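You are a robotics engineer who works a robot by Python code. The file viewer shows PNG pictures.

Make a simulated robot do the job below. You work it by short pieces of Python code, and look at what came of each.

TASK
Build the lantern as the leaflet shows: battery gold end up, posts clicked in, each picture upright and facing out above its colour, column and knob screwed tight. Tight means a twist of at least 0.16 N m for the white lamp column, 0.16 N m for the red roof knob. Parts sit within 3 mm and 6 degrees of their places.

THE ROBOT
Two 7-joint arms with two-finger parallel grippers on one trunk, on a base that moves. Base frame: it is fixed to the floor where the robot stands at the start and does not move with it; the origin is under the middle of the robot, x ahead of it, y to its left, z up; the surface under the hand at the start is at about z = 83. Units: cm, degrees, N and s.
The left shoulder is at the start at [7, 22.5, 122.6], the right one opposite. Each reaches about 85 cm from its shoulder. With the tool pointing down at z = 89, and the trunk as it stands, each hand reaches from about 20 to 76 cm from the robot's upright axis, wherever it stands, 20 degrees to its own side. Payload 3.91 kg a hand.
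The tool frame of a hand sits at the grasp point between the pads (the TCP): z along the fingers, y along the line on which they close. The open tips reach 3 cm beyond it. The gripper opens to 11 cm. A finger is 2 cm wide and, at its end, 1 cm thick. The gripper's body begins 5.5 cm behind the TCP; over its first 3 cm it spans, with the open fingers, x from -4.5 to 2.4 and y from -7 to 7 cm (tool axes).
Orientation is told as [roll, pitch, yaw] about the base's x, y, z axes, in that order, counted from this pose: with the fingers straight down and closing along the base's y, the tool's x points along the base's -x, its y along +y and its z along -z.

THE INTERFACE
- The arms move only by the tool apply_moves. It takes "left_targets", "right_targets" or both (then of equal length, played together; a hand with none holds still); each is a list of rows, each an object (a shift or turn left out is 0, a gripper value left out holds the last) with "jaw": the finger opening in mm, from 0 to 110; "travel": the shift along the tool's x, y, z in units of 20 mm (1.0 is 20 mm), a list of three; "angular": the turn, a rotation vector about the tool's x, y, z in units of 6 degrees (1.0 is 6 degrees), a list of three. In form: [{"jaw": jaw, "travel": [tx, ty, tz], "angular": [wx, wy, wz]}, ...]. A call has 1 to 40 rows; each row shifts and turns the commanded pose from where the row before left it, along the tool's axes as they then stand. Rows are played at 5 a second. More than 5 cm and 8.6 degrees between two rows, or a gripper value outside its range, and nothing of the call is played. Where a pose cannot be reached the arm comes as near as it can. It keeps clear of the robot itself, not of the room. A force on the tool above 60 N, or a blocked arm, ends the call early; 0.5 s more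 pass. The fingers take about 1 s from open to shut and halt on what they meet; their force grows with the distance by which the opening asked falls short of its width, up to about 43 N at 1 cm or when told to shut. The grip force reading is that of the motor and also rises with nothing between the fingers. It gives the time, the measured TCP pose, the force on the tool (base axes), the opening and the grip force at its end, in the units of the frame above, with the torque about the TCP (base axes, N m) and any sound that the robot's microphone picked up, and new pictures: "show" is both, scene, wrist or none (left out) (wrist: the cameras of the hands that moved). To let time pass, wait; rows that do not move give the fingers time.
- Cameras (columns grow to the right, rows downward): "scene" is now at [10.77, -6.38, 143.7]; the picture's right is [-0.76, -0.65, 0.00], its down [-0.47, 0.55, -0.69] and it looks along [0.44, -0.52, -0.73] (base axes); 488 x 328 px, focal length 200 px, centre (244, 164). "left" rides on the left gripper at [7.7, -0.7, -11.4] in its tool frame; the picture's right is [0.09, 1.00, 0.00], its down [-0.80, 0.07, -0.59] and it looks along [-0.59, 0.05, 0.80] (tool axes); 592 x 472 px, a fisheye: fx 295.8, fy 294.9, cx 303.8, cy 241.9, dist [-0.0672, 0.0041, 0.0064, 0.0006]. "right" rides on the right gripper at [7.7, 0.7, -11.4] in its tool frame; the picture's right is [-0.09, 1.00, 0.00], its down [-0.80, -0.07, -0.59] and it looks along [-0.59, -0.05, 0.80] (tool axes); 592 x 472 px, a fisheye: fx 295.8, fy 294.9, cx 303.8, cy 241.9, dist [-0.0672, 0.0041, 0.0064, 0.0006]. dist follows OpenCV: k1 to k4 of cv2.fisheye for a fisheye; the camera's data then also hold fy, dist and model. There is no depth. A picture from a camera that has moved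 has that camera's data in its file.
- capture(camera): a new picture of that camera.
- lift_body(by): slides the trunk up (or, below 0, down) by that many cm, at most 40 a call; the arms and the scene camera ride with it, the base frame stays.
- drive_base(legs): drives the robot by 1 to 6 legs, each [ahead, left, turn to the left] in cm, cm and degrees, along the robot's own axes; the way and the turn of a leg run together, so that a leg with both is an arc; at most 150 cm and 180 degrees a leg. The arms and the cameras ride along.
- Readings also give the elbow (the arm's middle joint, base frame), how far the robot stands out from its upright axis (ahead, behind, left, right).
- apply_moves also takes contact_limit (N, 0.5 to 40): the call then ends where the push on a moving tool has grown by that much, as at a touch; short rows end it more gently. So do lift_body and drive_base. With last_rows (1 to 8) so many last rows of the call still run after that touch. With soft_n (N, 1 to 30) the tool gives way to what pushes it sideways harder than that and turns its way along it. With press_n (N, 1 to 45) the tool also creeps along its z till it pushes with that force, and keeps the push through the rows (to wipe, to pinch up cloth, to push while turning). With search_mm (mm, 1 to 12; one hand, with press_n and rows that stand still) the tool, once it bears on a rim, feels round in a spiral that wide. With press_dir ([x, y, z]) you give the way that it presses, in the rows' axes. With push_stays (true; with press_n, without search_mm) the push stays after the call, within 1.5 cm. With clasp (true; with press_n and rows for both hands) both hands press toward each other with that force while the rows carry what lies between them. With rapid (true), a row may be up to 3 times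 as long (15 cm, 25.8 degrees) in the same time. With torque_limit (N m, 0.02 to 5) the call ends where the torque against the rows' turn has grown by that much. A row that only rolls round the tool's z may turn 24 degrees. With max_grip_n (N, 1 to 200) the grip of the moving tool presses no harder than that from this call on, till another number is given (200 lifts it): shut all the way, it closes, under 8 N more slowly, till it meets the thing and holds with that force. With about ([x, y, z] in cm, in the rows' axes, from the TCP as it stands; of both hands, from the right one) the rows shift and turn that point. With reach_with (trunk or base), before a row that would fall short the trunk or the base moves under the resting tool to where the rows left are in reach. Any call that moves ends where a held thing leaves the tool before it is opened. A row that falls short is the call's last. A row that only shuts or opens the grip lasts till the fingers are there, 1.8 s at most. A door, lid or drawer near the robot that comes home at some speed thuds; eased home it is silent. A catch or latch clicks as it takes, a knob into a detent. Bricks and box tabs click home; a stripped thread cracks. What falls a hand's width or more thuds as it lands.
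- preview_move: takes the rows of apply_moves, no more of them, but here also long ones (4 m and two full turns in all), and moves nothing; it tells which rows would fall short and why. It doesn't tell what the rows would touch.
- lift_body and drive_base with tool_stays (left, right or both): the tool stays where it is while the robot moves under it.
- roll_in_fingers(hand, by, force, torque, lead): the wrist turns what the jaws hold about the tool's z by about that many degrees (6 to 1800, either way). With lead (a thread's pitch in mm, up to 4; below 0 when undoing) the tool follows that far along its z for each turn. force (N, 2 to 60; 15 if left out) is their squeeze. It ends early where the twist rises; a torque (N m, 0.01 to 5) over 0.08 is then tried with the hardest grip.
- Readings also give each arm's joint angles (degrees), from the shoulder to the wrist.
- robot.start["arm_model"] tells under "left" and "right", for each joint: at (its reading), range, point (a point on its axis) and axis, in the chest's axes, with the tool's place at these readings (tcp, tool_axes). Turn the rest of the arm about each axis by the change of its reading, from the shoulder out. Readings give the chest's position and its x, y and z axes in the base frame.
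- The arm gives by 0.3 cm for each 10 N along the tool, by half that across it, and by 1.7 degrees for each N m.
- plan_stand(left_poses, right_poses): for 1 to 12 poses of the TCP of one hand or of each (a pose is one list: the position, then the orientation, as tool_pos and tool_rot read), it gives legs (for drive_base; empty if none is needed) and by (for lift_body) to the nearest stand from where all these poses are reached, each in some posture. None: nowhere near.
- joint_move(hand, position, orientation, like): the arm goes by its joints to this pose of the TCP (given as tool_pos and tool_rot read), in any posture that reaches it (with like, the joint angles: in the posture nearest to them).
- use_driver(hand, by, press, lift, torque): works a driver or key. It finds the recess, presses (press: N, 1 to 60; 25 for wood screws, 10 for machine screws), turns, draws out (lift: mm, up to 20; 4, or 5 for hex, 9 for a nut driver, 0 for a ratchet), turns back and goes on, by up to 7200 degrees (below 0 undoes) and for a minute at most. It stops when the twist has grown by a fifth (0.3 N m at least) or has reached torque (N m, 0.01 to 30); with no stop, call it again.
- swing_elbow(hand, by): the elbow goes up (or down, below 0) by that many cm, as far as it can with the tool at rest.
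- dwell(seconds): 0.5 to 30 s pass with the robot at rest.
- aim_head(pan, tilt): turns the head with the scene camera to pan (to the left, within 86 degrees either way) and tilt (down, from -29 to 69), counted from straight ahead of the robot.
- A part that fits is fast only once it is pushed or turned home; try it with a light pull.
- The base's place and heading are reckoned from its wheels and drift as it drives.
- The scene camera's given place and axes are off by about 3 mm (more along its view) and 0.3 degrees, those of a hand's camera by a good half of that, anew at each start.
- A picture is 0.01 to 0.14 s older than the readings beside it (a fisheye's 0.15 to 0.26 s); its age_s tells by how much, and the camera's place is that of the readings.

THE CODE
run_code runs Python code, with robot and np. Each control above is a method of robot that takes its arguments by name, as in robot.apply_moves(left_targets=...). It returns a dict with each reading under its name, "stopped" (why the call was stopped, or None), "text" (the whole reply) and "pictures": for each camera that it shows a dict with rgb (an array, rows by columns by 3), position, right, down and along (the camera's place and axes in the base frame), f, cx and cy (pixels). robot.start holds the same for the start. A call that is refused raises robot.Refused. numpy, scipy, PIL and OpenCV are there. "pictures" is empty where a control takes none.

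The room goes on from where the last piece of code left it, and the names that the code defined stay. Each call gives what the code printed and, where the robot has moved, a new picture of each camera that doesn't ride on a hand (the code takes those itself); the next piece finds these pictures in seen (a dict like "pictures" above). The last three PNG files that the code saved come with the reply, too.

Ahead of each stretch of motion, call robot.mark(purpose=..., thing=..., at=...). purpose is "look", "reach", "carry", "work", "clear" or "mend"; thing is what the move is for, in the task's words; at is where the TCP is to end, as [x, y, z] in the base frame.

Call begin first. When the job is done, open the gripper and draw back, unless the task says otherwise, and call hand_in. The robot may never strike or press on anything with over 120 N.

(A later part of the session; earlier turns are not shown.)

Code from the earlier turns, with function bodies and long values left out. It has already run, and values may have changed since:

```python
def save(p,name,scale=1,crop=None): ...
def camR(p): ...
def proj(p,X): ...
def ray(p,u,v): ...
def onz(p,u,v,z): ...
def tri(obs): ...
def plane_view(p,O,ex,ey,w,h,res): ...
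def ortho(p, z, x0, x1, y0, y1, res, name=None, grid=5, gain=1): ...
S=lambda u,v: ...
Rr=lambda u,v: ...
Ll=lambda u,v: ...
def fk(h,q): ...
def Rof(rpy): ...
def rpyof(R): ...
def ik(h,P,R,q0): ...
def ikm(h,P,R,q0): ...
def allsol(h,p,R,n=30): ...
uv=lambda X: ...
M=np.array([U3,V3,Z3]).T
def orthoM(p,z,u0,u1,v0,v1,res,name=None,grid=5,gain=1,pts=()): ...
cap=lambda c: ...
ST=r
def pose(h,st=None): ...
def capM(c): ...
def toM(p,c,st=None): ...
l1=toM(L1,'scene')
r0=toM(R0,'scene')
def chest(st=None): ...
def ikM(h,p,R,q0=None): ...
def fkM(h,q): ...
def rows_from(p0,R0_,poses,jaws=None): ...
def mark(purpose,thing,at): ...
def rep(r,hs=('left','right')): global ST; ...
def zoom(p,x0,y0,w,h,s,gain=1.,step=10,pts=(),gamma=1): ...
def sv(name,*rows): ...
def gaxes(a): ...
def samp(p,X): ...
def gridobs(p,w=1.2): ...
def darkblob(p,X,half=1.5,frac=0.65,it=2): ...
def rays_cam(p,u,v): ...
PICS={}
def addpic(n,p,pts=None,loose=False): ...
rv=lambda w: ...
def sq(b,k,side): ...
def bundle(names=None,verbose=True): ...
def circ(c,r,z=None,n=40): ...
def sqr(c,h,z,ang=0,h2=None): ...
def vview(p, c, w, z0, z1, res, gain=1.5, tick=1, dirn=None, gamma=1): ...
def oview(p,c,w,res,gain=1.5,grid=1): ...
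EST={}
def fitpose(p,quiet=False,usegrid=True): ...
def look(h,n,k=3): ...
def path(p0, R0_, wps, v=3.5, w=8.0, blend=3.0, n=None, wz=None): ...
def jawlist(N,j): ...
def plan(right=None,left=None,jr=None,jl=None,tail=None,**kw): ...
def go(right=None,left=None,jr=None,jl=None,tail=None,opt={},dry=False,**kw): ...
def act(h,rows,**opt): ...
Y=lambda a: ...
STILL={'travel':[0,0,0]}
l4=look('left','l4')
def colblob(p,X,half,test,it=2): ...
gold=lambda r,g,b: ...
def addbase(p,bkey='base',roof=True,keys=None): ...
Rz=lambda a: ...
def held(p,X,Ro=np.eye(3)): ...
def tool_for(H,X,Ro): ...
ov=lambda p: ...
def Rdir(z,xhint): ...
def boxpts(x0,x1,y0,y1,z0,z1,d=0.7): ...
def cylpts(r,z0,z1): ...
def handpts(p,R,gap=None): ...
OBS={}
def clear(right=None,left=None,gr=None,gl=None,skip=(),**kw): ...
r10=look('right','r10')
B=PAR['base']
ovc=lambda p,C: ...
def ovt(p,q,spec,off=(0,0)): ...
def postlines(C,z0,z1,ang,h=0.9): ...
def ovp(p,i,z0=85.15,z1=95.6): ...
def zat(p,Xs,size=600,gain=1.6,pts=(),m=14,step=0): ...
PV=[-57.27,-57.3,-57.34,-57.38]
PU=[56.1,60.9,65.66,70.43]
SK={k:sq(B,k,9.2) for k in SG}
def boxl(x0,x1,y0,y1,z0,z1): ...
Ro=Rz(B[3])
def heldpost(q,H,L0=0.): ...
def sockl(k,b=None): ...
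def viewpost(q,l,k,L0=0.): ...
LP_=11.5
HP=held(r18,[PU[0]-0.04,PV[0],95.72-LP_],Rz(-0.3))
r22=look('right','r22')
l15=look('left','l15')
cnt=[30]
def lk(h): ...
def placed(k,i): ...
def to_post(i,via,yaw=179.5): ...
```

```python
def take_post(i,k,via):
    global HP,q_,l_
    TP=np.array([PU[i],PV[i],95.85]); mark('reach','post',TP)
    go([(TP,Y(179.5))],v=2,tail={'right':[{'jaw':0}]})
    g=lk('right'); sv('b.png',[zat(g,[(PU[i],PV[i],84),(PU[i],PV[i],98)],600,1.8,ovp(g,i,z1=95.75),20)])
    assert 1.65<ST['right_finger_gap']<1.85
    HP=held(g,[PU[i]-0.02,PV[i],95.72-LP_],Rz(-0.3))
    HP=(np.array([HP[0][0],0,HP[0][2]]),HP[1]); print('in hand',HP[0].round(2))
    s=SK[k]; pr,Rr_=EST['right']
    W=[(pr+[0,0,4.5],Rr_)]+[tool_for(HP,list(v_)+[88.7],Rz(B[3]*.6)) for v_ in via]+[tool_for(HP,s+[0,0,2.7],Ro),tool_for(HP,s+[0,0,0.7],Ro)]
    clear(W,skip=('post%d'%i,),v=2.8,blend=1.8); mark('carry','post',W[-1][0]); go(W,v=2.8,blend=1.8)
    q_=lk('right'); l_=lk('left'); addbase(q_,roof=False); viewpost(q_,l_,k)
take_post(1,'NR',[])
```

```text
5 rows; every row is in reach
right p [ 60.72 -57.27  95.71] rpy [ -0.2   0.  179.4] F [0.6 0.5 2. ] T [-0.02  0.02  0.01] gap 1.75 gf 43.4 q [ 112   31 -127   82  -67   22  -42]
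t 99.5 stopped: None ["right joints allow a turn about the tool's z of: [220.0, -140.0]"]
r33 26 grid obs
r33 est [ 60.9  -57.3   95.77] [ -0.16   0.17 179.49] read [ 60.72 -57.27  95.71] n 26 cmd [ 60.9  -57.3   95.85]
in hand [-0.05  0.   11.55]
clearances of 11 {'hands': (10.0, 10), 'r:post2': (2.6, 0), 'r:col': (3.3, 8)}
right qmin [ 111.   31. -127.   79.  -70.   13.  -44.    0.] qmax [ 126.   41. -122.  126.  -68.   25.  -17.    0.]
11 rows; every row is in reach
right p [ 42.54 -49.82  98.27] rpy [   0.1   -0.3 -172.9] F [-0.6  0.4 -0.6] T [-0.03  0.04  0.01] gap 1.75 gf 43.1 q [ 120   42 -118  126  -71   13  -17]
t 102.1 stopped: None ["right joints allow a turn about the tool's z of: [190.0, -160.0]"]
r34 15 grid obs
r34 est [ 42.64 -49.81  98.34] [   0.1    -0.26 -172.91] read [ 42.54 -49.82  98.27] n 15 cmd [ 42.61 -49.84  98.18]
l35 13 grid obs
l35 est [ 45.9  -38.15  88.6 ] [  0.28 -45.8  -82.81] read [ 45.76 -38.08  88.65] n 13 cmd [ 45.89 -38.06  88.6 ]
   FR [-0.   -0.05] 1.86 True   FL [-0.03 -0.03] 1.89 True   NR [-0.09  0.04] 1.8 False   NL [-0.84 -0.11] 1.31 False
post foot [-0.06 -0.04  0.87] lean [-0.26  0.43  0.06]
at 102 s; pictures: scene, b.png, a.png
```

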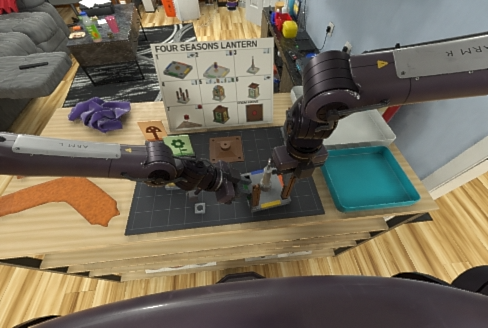

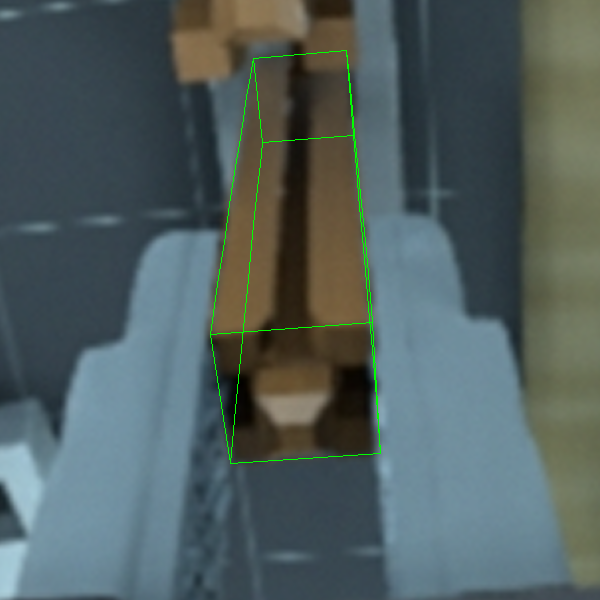

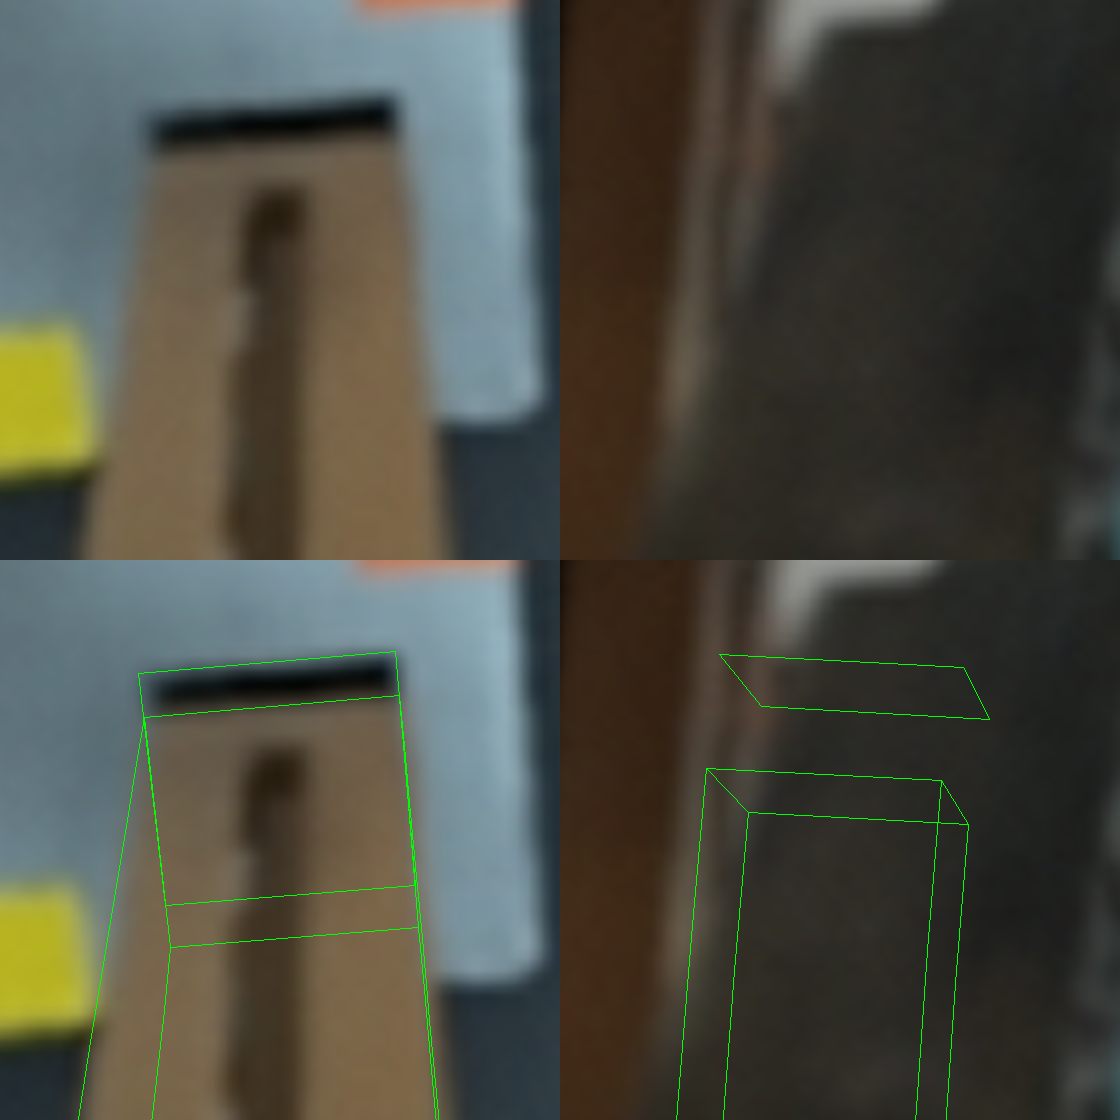

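```python
def seat_post(k,pull=1.05,off=(0,0)):
    global q_,l_
    s=SK[k]+[off[0],off[1],0]
    W=[tool_for(HP,s+[0,0,0.3],Ro),tool_for(HP,s+[0,0,-1.1],Ro)]
    mark('work','post',W[-1][0]); go(W,v=0.45,blend=0.1,opt=dict(contact_limit=6))
    q_=lk('right'); d=(q_['ep']+q_['eR']@HP[0]-SK[k]); print('depth',d.round(2))
    if d[2]<-0.5:
        r=act('right',[STILL]*6,press_n=25); q_=lk('right'); print('depth',(q_['ep']+q_['eR']@HP[0]-SK[k]).round(2))
        if 'snap' in r['text']:
            act('right',[{'travel':[0,0,-pull/2*f]} for f in (.45,.35,.2)]+[STILL]*2); q_=lk('right')
    l_=lk('left'); viewpost(q_,l_,k); rep(ST,('left',))
seat_post('NR',off=(-0.02,0))
```

```text
6 rows; every row is in reach
right p [ 42.43 -49.83  96.43] rpy [  -0.3    0.2 -173. ] F [-0.2 -0.2  2.2] T [ 0.01  0.08 -0.03] gap 1.75 gf 43.2 q [ 117   42 -120  126  -69   10  -17]
t 103.8 stopped: None ["right joints allow a turn about the tool's z of: [190.0, -160.0]", 'heard: snap']
r36 16 grid obs
r36 est [ 42.61 -49.88  96.44] [  -0.29    0.36 -172.89] read [ 42.43 -49.83  96.43] n 16 cmd [ 42.59 -49.84  96.38]
depth [ 0.03 -0.02 -1.04]
right p [ 42.45 -49.82  96.43] rpy [  -0.2    0.1 -173.2] F [-3.7 -2.7 23. ] T [-0.06  0.27 -0.08] gap 1.74 gf 43.1 q [ 116   42 -120  125  -69   10  -18]
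t 105.2 stopped: None ["right joints allow a turn about the tool's z of: [190.0, -160.0]"]
r37 16 grid obs
r37 est [ 42.61 -49.86  96.39] [  -0.2     0.26 -173.05] read [ 42.45 -49.82  96.43] n 16 cmd [ 42.61 -49.88  96.44]
depth [ 0.01 -0.01 -1.09]
l38 12 grid obs
l38 est [ 45.8  -38.11  88.59] [  0.32 -45.83 -82.83] read [ 45.83 -38.1   88.51] n 12 cmd [ 45.9  -38.15  88.6 ]
post foot [ 0.01 -0.01 -1.09] lean [ 0.04 -0.08 -0.08]
left p [ 45.83 -38.1   88.51] rpy [  0.2 -45.7 -82.8] F [-0.4 -0.1 11.4] T [-0.17  0.09 -0.02] gap 3.02 gf 0.0 q [  92   35 -125  112  -12   -2   77]
t 105.2 stopped: None ["right joints allow a turn about the tool's z of: [190.0, -160.0]"]
at 105 s; pictures: scene, a.png
```

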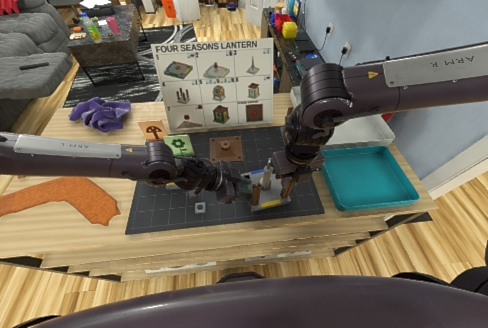

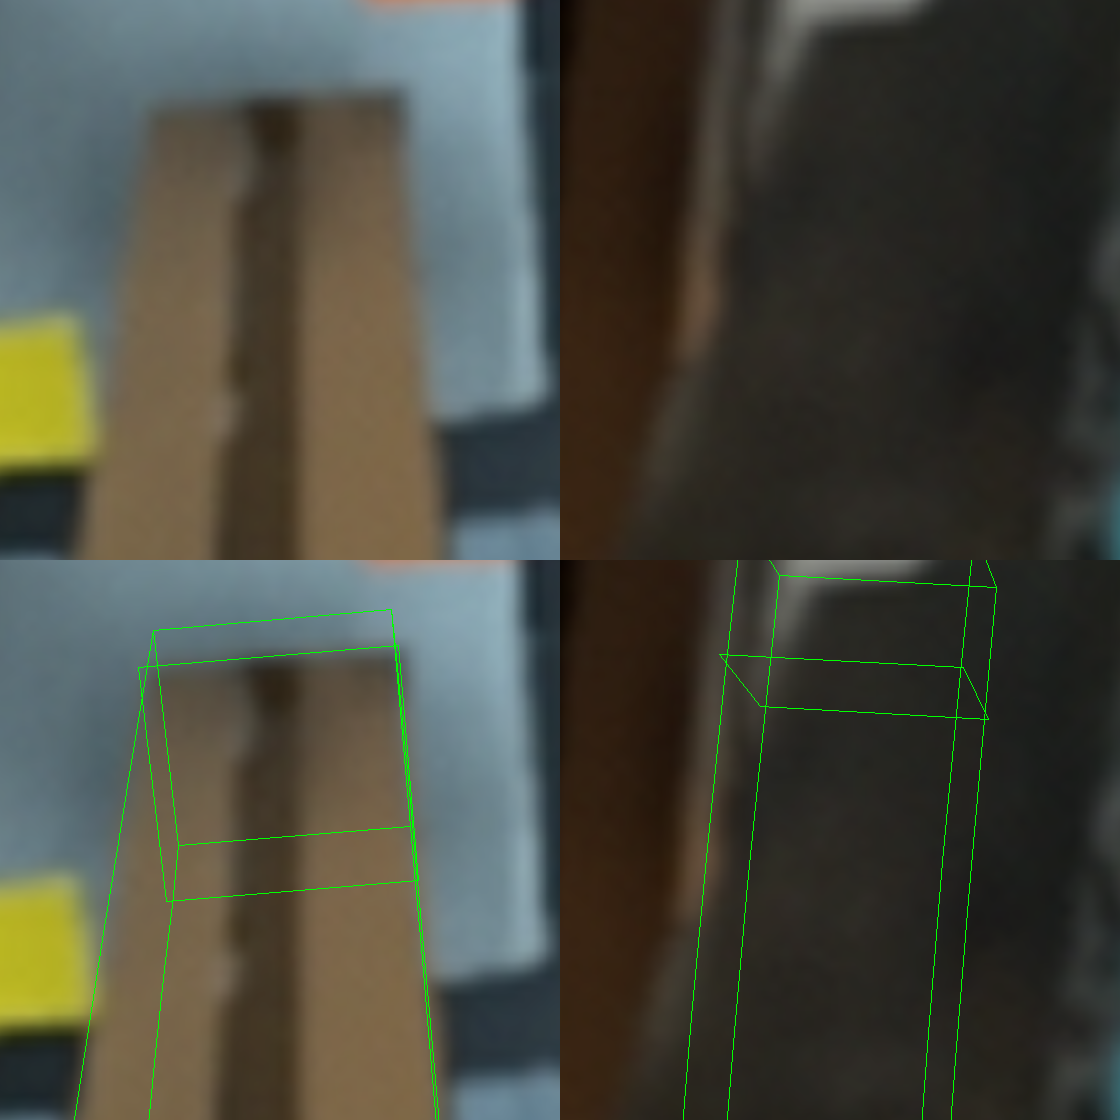

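```python
def pulltest(k,target=4.):
    global q_
    F=(M.T@np.array(ST['right_wrist_force']))[2]; d=(F+target)/27.
    act('right',[{'travel':[0,0,-d/2*f]} for f in ((.45,.35,.2) if d>0.6 else (.6,.4))]+[STILL]*3); q_=lk('right')
    F=(M.T@np.array(ST['right_wrist_force']))[2]; dz=(q_['ep']+q_['eR']@HP[0]-SK[k])[2]; print('PULL',F,'depth',round(dz,2))
    return F<-1.8 and dz<-0.93
if pulltest('NR'):
    placed('NR',1); p=to_post(2,[])
```

```text
right p [ 42.46 -49.85  96.43] rpy [  -0.3    0.1 -173.2] F [-1.6  0.7 -6. ] T [ 0.01  0.11 -0.12] gap 1.74 gf 42.5 q [ 117   42 -120  126  -70   10  -17]
t 106.7 stopped: None ["right joints allow a turn about the tool's z of: [190.0, -160.0]"]
r39 16 grid obs
r39 est [ 42.63 -49.88  96.4 ] [  -0.3     0.18 -173.07] read [ 42.46 -49.85  96.43] n 16 cmd [ 42.61 -49.86  96.39]
PULL -6.0 depth -1.08
right p [ 42.43 -49.84  96.38] rpy [  -0.3    0.1 -173.2] F [ 0.  -0.1  0.5] T [0.02 0.04 0.  ] gap 3.16 gf 0.0 q [ 117   42 -120  126  -69    9  -17]
t 108.5 stopped: None ["right joints allow a turn about the tool's z of: [190.0, -160.0]"]
r40 17 grid obs
r40 est [ 42.59 -49.88  96.35] [  -0.28    0.21 -173.07] read [ 42.43 -49.84  96.38] n 17 cmd [ 42.63 -49.88  96.4 ]
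clearances of 12 {'hands': (9.6, 0), 'r:col': (3.1, 0), 'r:NR': (0.6, 0), 'r:post2': (1.0, 11), 'r:post3': (2.7, 11)}
right qmin [ 112.   21. -131.   62.  -72.   12.  -51.    0.] qmax [ 131.   41. -122.  126.  -68.   35.  -17.    0.]
12 rows; every row is in reach
right p [ 65.52 -57.19 100.49] rpy [ -0.3  -0.1 179.6] F [-0.2  0.2  0.2] T [0.01 0.01 0.  ] gap 3.16 gf 0.0 q [ 114   22 -130   66  -70   33  -49]
t 112.1 stopped: None ["right joints allow a turn about the tool's z of: [230.0, -130.0]"]
r41 29 grid obs
r41 est [ 65.69 -57.24 100.46] [ -0.24   0.14 179.53] read [ 65.52 -57.19 100.49] n 29 cmd [ 65.66 -57.34 100.3 ]
at 112 s; pictures: scene, a.png, b.png
```

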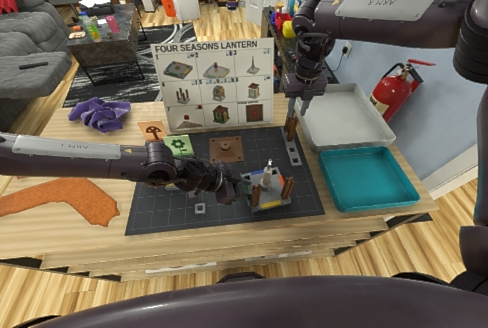

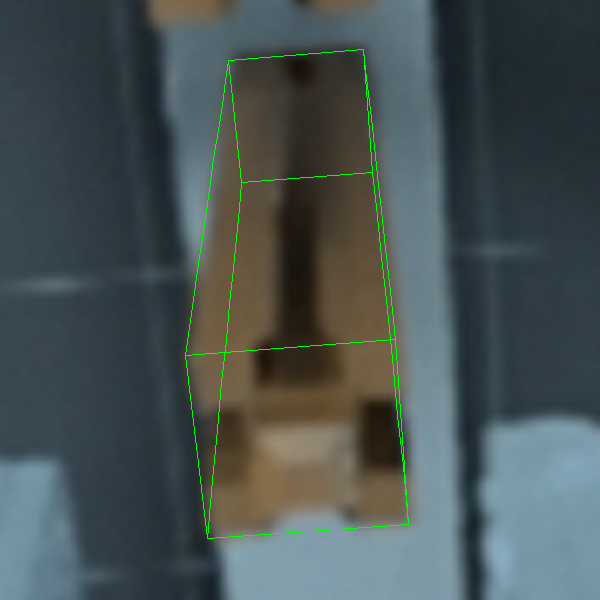

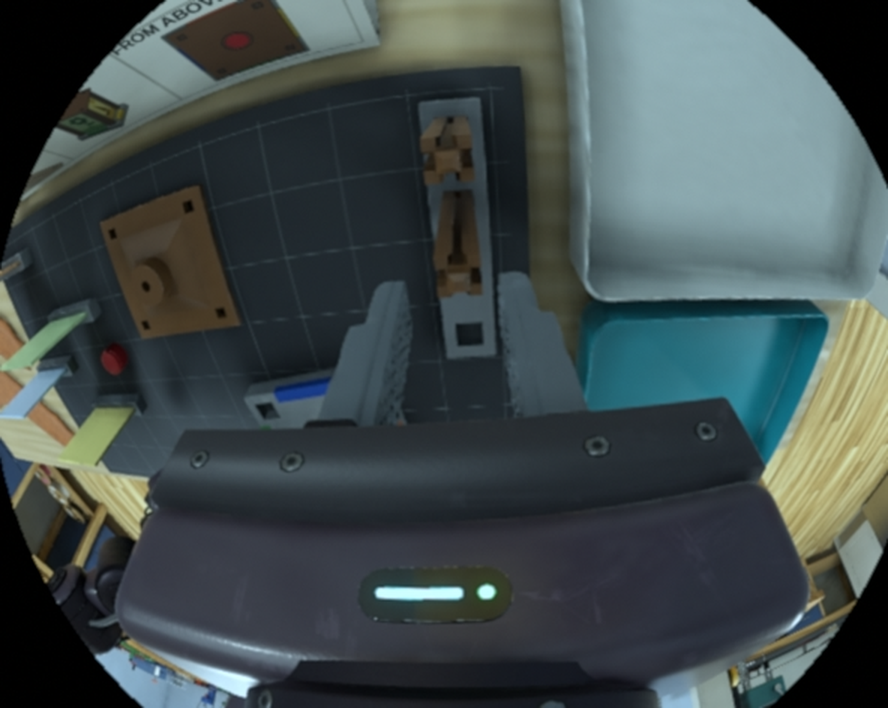

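```python
PU[2]=65.69
take_post(2,'FL',[(55,-43)])
```

```text
5 rows; every row is in reach
right p [ 65.62 -57.22  95.84] rpy [  0.1  -0.2 179.5] F [-0.2 -0.8  0.1] T [-0.02 -0.01  0.  ] gap 1.75 gf 43.1 q [ 109   22 -130   65  -67   29  -48]
t 114.0 stopped: None ["right joints allow a turn about the tool's z of: [230.0, -130.0]"]
r42 25 grid obs
r42 est [ 65.74 -57.28  95.88] [  0.28  -0.14 179.57] read [ 65.62 -57.22  95.84] n 25 cmd [ 65.69 -57.34  95.85]
in hand [-0.04  0.   11.66]
clearances of 13 {'hands': (1.6, 12), 'r:post3': (2.4, 0), 'r:col': (3.5, 11)}
right qmin [ 107.   16. -129.   62.  -71.   22.  -51.    0.] qmax [ 120.   22. -120.  101.  -64.   32.  -15.    0.]
13 rows; every row is in reach
right p [ 50.25 -39.43  98.28] rpy [   0.1   -0.3 -172.9] F [ 0.1  0.1 -0.4] T [-0.01  0.01 -0.02] gap 1.74 gf 43.4 q [ 113   18 -114  101  -70   18  -17]
t 117.1 stopped: None ["right joints allow a turn about the tool's z of: [190.0, -170.0]"]
r43 34 grid obs
r43 est [ 50.43 -39.41  98.35] [   0.33   -0.02 -172.77] read [ 50.25 -39.43  98.28] n 34 cmd [ 50.62 -39.46  98.29]
l44 12 grid obs
l44 est [ 45.86 -38.09  88.6 ] [  0.29 -45.82 -82.82] read [ 45.76 -38.06  88.56] n 12 cmd [ 45.8  -38.11  88.59]
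   FR [ 0.02 -0.01] 1.89 True   FL [-1.04  0.13] 1.14 False   NR [-0.41 -0.34] 2.43 False   NL [-0.33  0.05] 2.26 False
post foot [-0.16  0.04  0.76] lean [-0.06 -0.12  0.12]
at 117 s; pictures: scene, b.png, a.png
```

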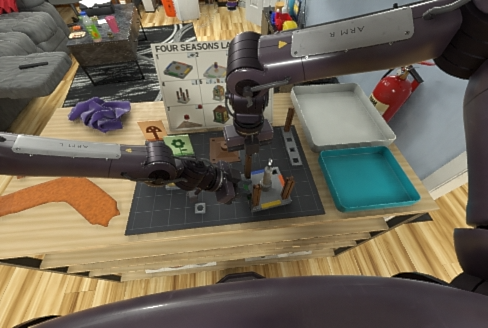

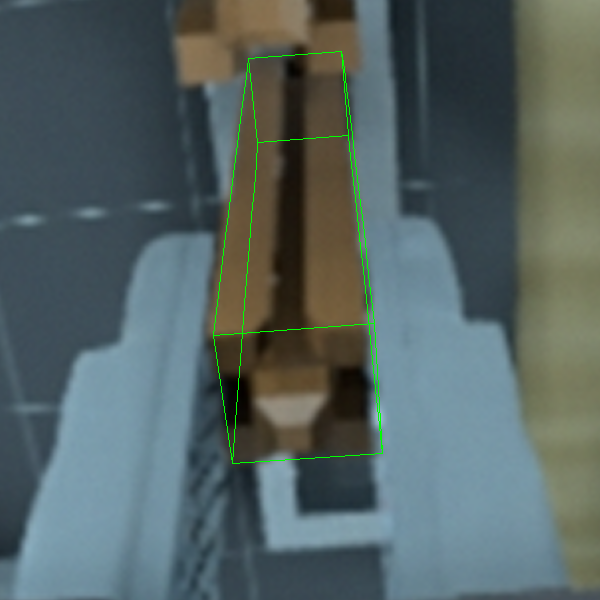

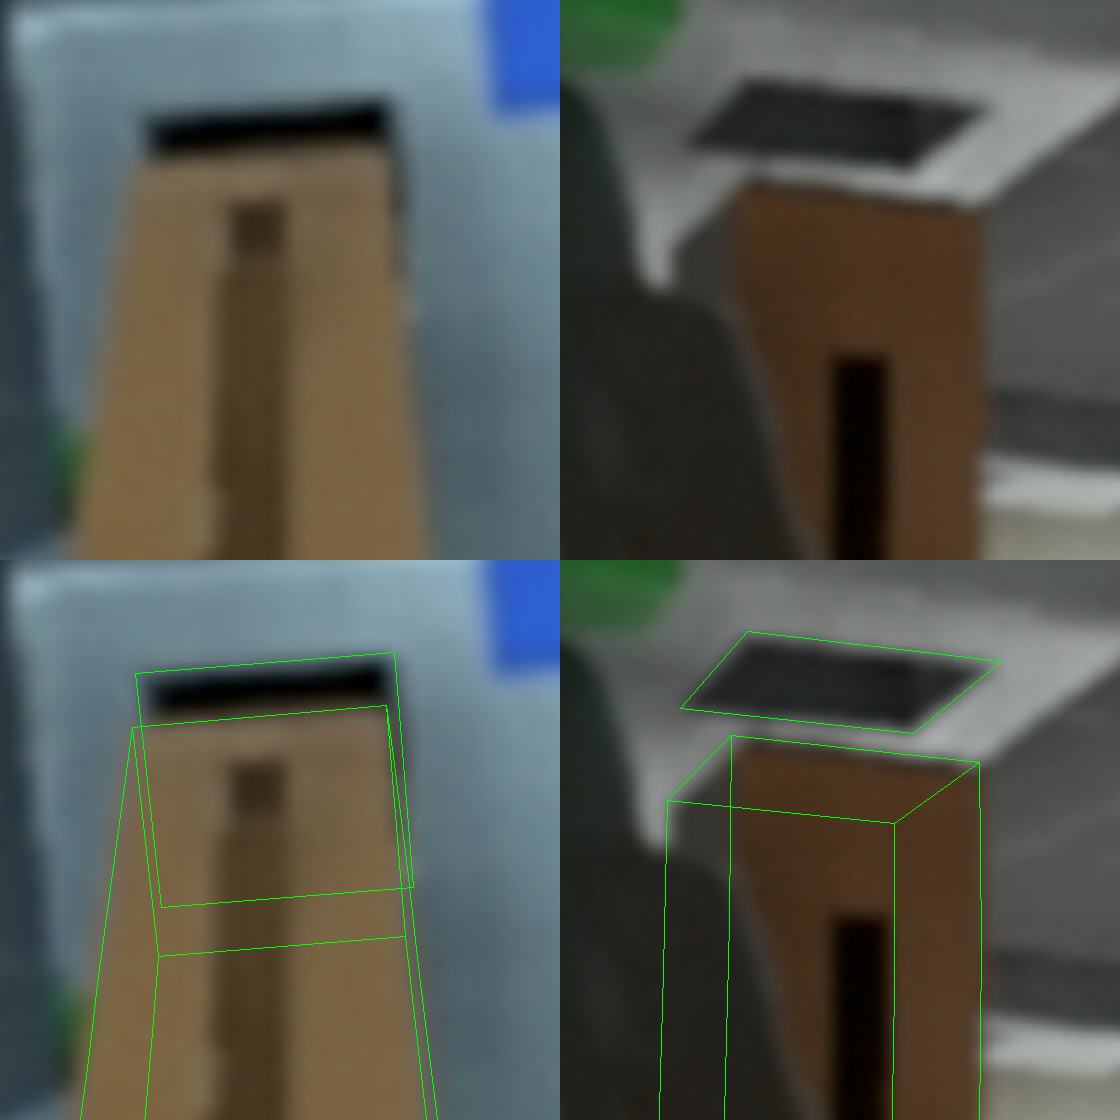

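```python
def seat_post(k,off=(0,0)):
    global q_,l_
    s=SK[k]+[off[0],off[1],0]
    W=[tool_for(HP,s+[0,0,0.3],Ro),tool_for(HP,s+[0,0,-1.45],Ro)]
    mark('work','post',W[-1][0]); r=go(W,v=0.45,blend=0.1,opt=dict(contact_limit=12)); snap='snap' in r['text']
    q_=lk('right'); d=(q_['ep']+q_['eR']@HP[0]-SK[k]); print('depth',d.round(2)); ok=False
    if d[2]<-0.5:
        if not snap:
            r=act('right',[STILL]*5,press_n=18); snap='snap' in r['text']
        if snap: ok=pulltest(k)
    l_=lk('left'); viewpost(q_,l_,k); rep(ST,('left',)); return ok
print(seat_post('FL',off=(-0.04,0)))
```

```text
7 rows; every row is in reach
right p [ 50.38 -39.45  96.44] rpy [   0.    -0.3 -172.9] F [-2.2 -2.2 10.8] T [0.07 0.23 0.03] gap 1.74 gf 42.5 q [ 111   18 -115  100  -69   16  -18]
t 118.8 stopped: None ["right joints allow a turn about the tool's z of: [190.0, -170.0]", 'heard: snap']
r45 32 grid obs
r45 est [ 50.61 -39.53  96.49] [   0.09   -0.13 -172.8 ] read [ 50.38 -39.45  96.44] n 32 cmd [ 50.58 -39.46  96.14]
depth [-0.01 -0.04 -1.1 ]
right p [ 50.38 -39.46  96.44] rpy [   0.    -0.3 -172.9] F [-1.7  0.4 -1.7] T [ 0.08  0.06 -0.03] gap 1.74 gf 42.9 q [ 111   18 -115  100  -69   16  -18]
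t 119.9 stopped: None ["right joints allow a turn about the tool's z of: [190.0, -170.0]"]
r46 31 grid obs
r46 est [ 50.62 -39.54  96.49] [   0.05   -0.16 -172.8 ] read [ 50.38 -39.46  96.44] n 31 cmd [ 50.61 -39.53  96.49]
PULL -1.7 depth -1.1
l47 12 grid obs
l47 est [ 45.9  -38.09  88.6 ] [  0.22 -45.8  -82.7 ] read [ 45.78 -38.02  88.65] n 12 cmd [ 45.86 -38.09  88.6 ]
post foot [-0.   -0.04 -1.1 ] lean [0.23 0.02 0.09]
left p [ 45.78 -38.02  88.65] rpy [  0.1 -45.6 -82.7] F [ 0.5 -0.9 11. ] T [-0.21  0.12  0.01] gap 3.01 gf 0.1 q [  92   35 -125  113  -13   -2   77]
t 119.9 stopped: None ["right joints allow a turn about the tool's z of: [190.0, -170.0]"]
False
at 120 s; pictures: scene, a.png
```

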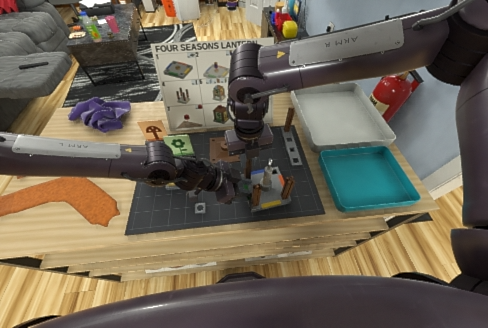

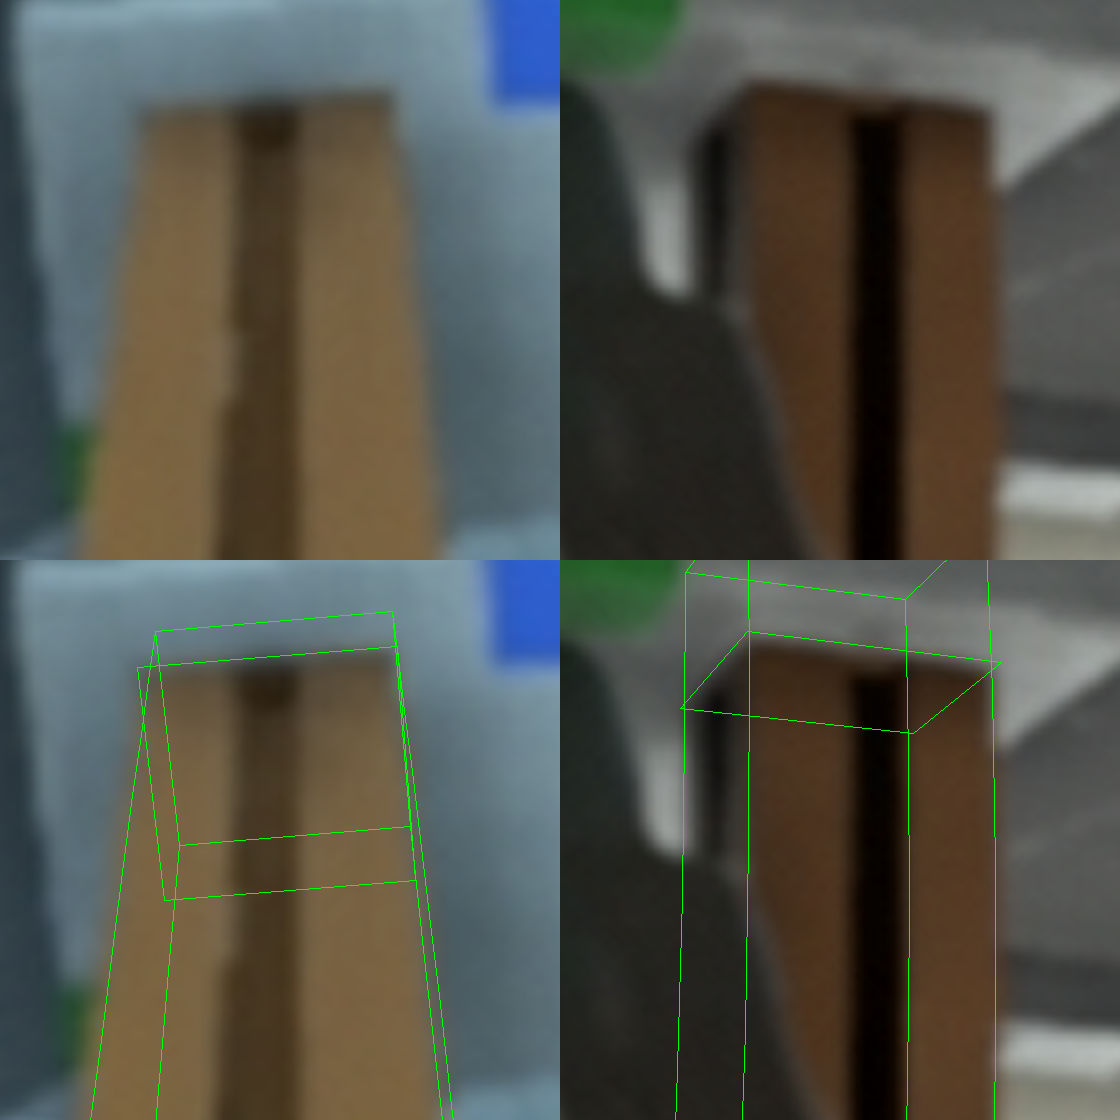

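```python
if pulltest('FL',5):
    placed('FL',2); p=to_post(3,[])
```

```text
right p [ 50.39 -39.45  96.44] rpy [   0.    -0.3 -172.9] F [-2.5 -0.8 -6. ] T [ 0.19  0.07 -0.02] gap 1.74 gf 42.9 q [ 111   18 -115  100  -69   16  -18]
t 121.0 stopped: None ["right joints allow a turn about the tool's z of: [190.0, -170.0]"]
r48 31 grid obs
r48 est [ 50.62 -39.54  96.49] [   0.07   -0.15 -172.81] read [ 50.39 -39.45  96.44] n 31 cmd [ 50.62 -39.54  96.49]
PULL -6.0 depth -1.1
right p [ 50.53 -39.58  96.46] rpy [   0.1   -0.3 -172.9] F [ 0.8  0.3 -0.5] T [ 0.01 -0.02 -0.02] gap 3.12 gf 0.1 q [ 111   18 -115  100  -69   16  -18]
t 123.3 stopped: None ["right joints allow a turn about the tool's z of: [190.0, -170.0]"]
r49 35 grid obs
r49 est [ 50.64 -39.49  96.51] [   0.16   -0.17 -172.8 ] read [ 50.53 -39.58  96.46] n 35 cmd [ 50.62 -39.54  96.49]
clearances of 13 {'hands': (1.3, 0), 'r:col': (3.1, 0), 'r:FL': (0.7, 1), 'r:post3': (1.0, 12)}
right qmin [ 105.    7. -140.   36.  -73.   21.  -61.    0.] qmax [ 124.   19. -120.  101.  -64.   48.  -16.    0.]
13 rows; every row is in reach
right p [ 70.36 -57.52 100.5 ] rpy [  0.2   0.  179.4] F [0.4 0.3 0.3] T [ 0.   -0.03 -0.01] gap 3.12 gf 0.1 q [ 108   10 -139   43  -70   45  -57]
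t 126.9 stopped: None ["right joints allow a turn about the tool's z of: [240.0, -120.0]"]
r50 23 grid obs
r50 est [ 70.52 -57.55 100.54] [  0.3    0.07 179.4 ] read [ 70.36 -57.52 100.5 ] n 23 cmd [ 70.43 -57.38 100.3 ]
at 127 s; pictures: scene, a.png, b.png
```

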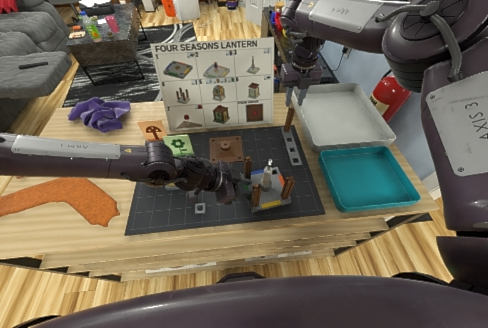

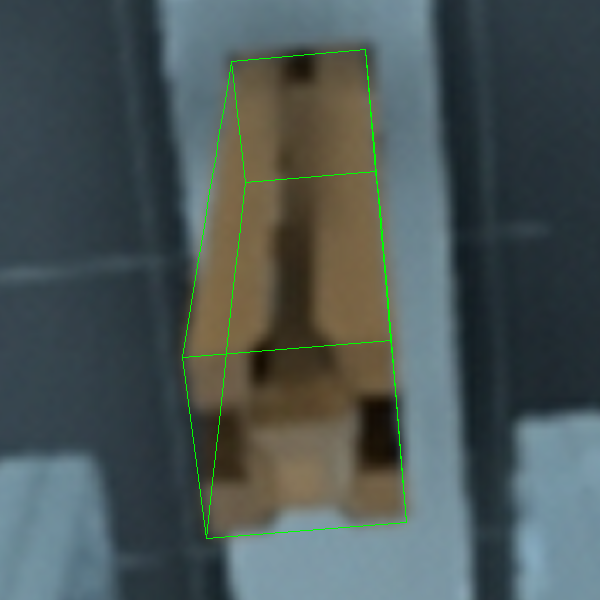

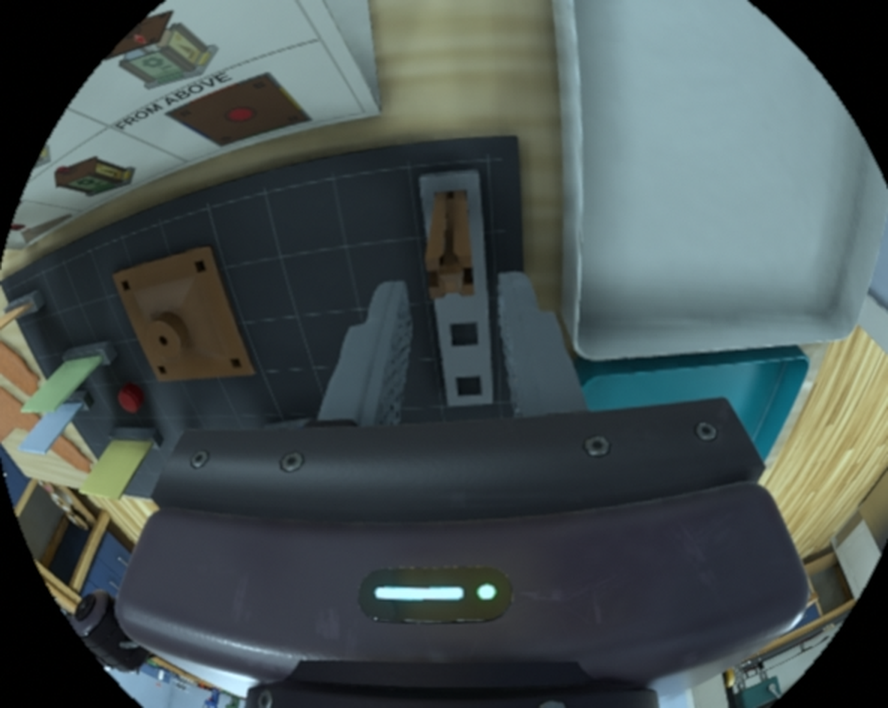

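```python
PU[3]=70.49
take_post(3,'FR',[])
```

```text
5 rows; every row is in reach
right p [ 70.18 -57.4   95.77] rpy [ -0.3  -0.1 179.4] F [0.2 0.4 0.3] T [-0.03  0.01  0.  ] gap 1.75 gf 43.0 q [ 102   11 -134   41  -69   38  -57]
t 129.0 stopped: None ["right joints allow a turn about the tool's z of: [240.0, -120.0]"]
r51 21 grid obs
r51 est [ 70.34 -57.43  95.77] [ -0.24   0.06 179.42] read [ 70.18 -57.4   95.77] n 21 cmd [ 70.49 -57.38  95.85]
in hand [ 0.11  0.   11.55]
clearances of 12 {'hands': (10.0, 11), 'r:col': (3.3, 11)}
right qmin [ 101.    9. -136.   36.  -72.   19.  -61.    0.] qmax [ 121.   31. -123.  105.  -67.   43.  -28.    0.]
12 rows; every row is in reach
right p [ 51.29 -48.62  98.34] rpy [  -0.3    0.  -173.3] F [ 0.4 -0.1 -1.2] T [-0.02  0.    0.  ] gap 1.74 gf 42.4 q [ 117   32 -120  106  -69   18  -27]
t 132.0 stopped: None ["right joints allow a turn about the tool's z of: [200.0, -150.0]"]
r52 27 grid obs
r52 est [ 51.45 -48.67  98.38] [  -0.22    0.08 -173.2 ] read [ 51.29 -48.62  98.34] n 27 cmd [ 51.6  -48.71  98.17]
l53 12 grid obs
l53 est [ 45.87 -38.16  88.6 ] [  0.25 -45.84 -82.76] read [ 45.73 -38.04  88.65] n 12 cmd [ 45.9  -38.09  88.6 ]
   FR [-0.34 -0.07] 2.05 False   FL [-1.1  -0.25] 1.99 False   NR [-0.13  0.13] 2.35 False   NL [-0.04  0.47] 2.3 False
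post foot [-0.14  0.04  0.91] lean [-0.03 -0.02 -0.16]
at 132 s; pictures: scene, b.png, a.png
```

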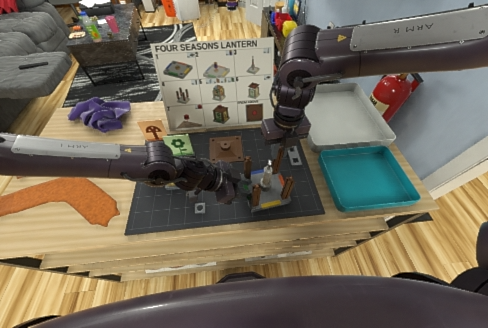

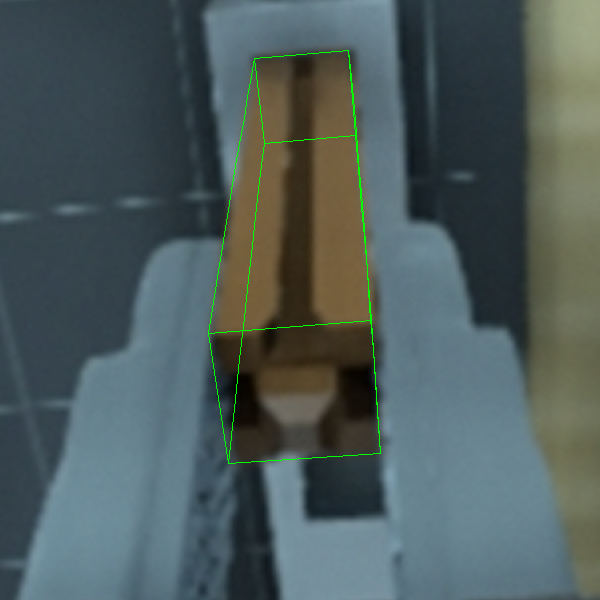

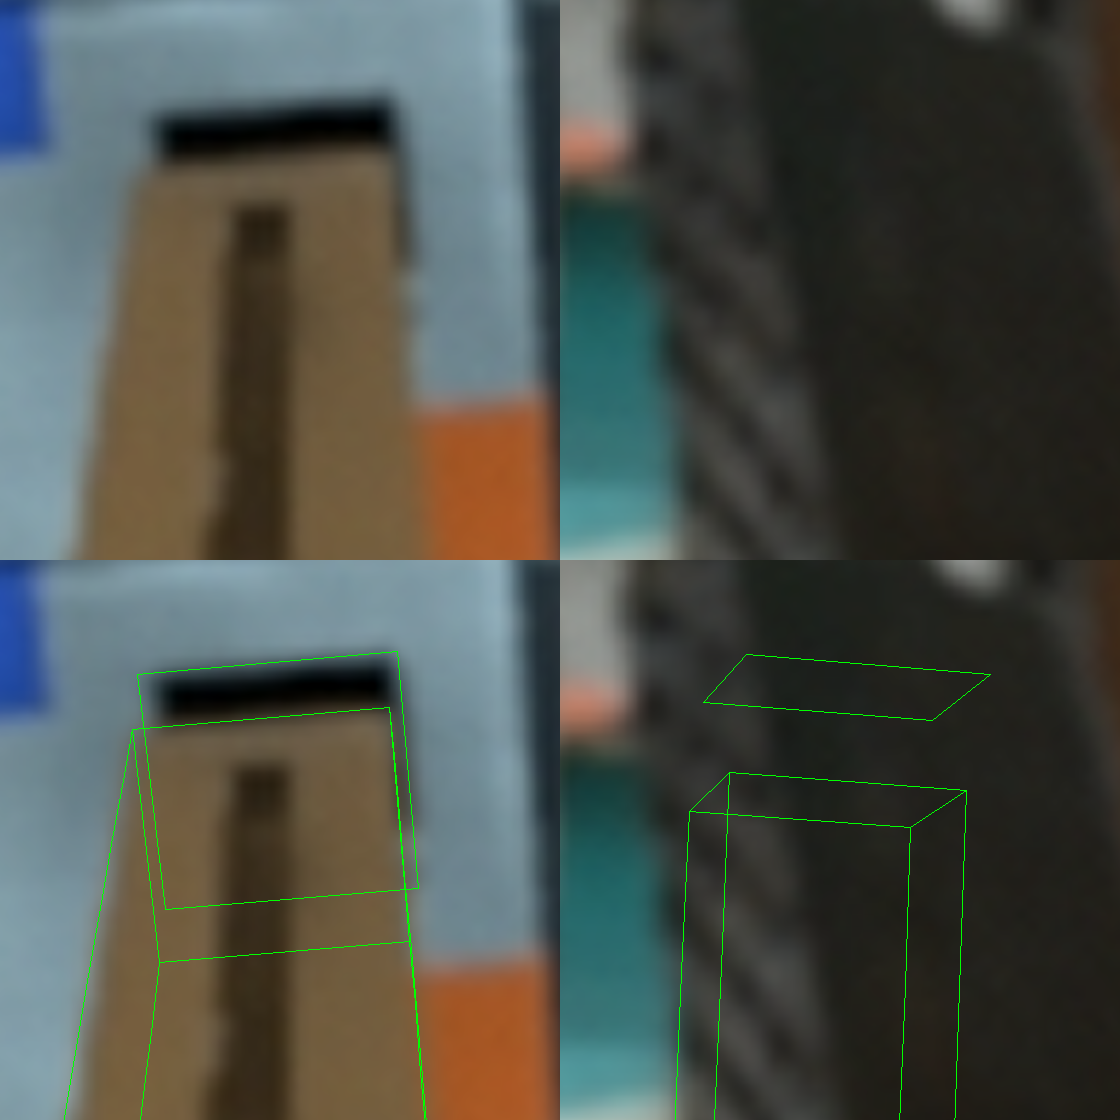

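```python
pulltest.__defaults__=(5.5,)
print(seat_post('FR',off=(-0.03,-0.02)))
```

```text
7 rows; every row is in reach
right p [ 51.46 -48.65  96.47] rpy [  -0.2    0.  -173.3] F [-0.3 -1.5 10.4] T [-0.08  0.09  0.03] gap 1.74 gf 43.0 q [ 114   32 -121  105  -68   16  -27]
t 133.7 stopped: None ["right joints allow a turn about the tool's z of: [200.0, -150.0]", 'heard: snap']
r54 23 grid obs
r54 est [ 51.62 -48.7   96.44] [  -0.14    0.11 -173.2 ] read [ 51.46 -48.65  96.47] n 23 cmd [ 51.57 -48.73  96.02]
depth [ 0.03 -0.01 -1.03]
right p [ 51.48 -48.66  96.47] rpy [  -0.3   -0.1 -173.3] F [ 0.6 -0.1 -4.9] T [-0.01 -0.04 -0.01] gap 1.74 gf 43.0 q [ 115   32 -121  105  -68   16  -27]
t 134.8 stopped: None ["right joints allow a turn about the tool's z of: [200.0, -150.0]"]
r55 24 grid obs
r55 est [ 51.62 -48.72  96.43] [  -0.2     0.07 -173.19] read [ 51.48 -48.66  96.47] n 24 cmd [ 51.62 -48.7   96.44]
PULL -4.9 depth -1.04
l56 12 grid obs
l56 est [ 45.9 -38.1  88.6] [  0.2  -45.8  -82.67] read [ 45.87 -38.1   88.62] n 12 cmd [ 45.87 -38.16  88.6 ]
post foot [ 0.03 -0.01 -1.04] lean [-0.04 -0.01 -0.15]
left p [ 45.87 -38.1   88.62] rpy [  0.1 -45.8 -82.8] F [-1.1  1.2 10.4] T [-0.14  0.11  0.01] gap 3.01 gf 0.0 q [  92   35 -125  113  -13   -2   77]
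t 134.8 stopped: None ["right joints allow a turn about the tool's z of: [200.0, -150.0]"]
True
at 135 s; pictures: scene, a.png
```

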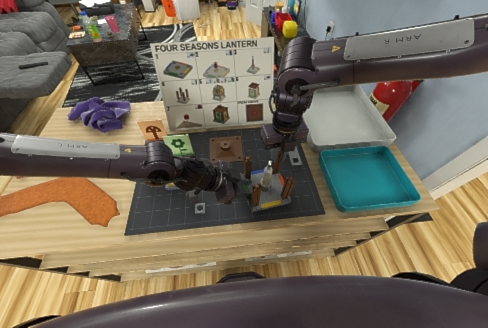

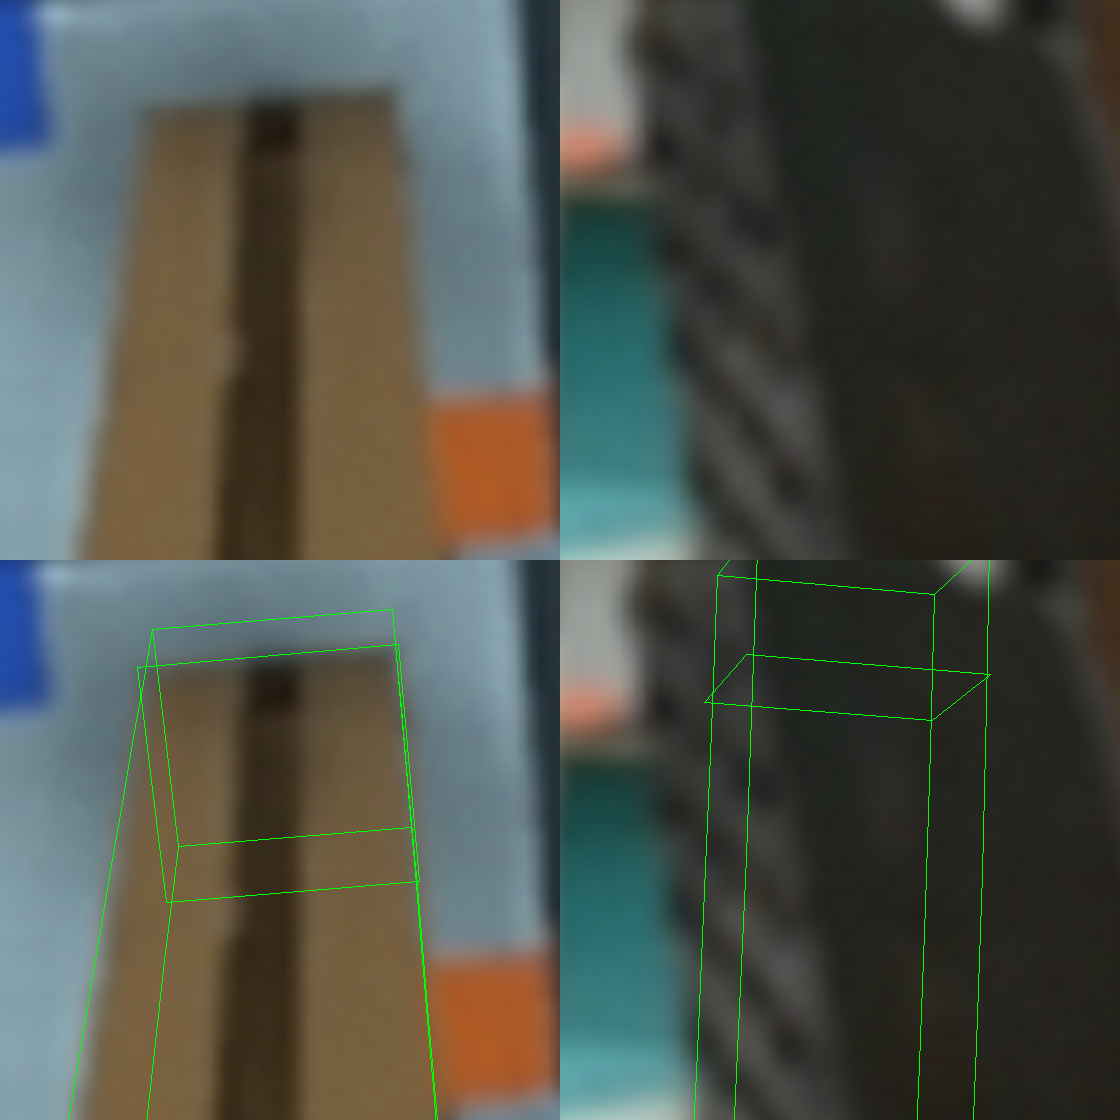

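```python
placed('FR',3)
PN=dict(yel=[51.5,-17.3],blue=[57.6,-8.0],green=[63.4,-17.3],orange=[71.3,-8.5])
sv('a.png',[np.array(ortho(p,94.3,48,75,-24,-2,25,None,1,1.2)) for p in (l1,l4)],[np.array(ortho(p,94.3,48,75,-24,-2,25,None,1,1.2)) for p in (r0,r10)])
sv('b.png',[vview(l1,PN[k],5.5,83,96,40,1.2,1,(1,0)) for k in ('yel','blue','green')],[vview(p,PN[k],5.5,83,96,40,1.3,1,(1,0)) for p,k in ((r10,'yel'),(PICS['r50'],'blue'),(l4,'orange'))])
```

```text
at 135 s; pictures: a.png, b.png
```

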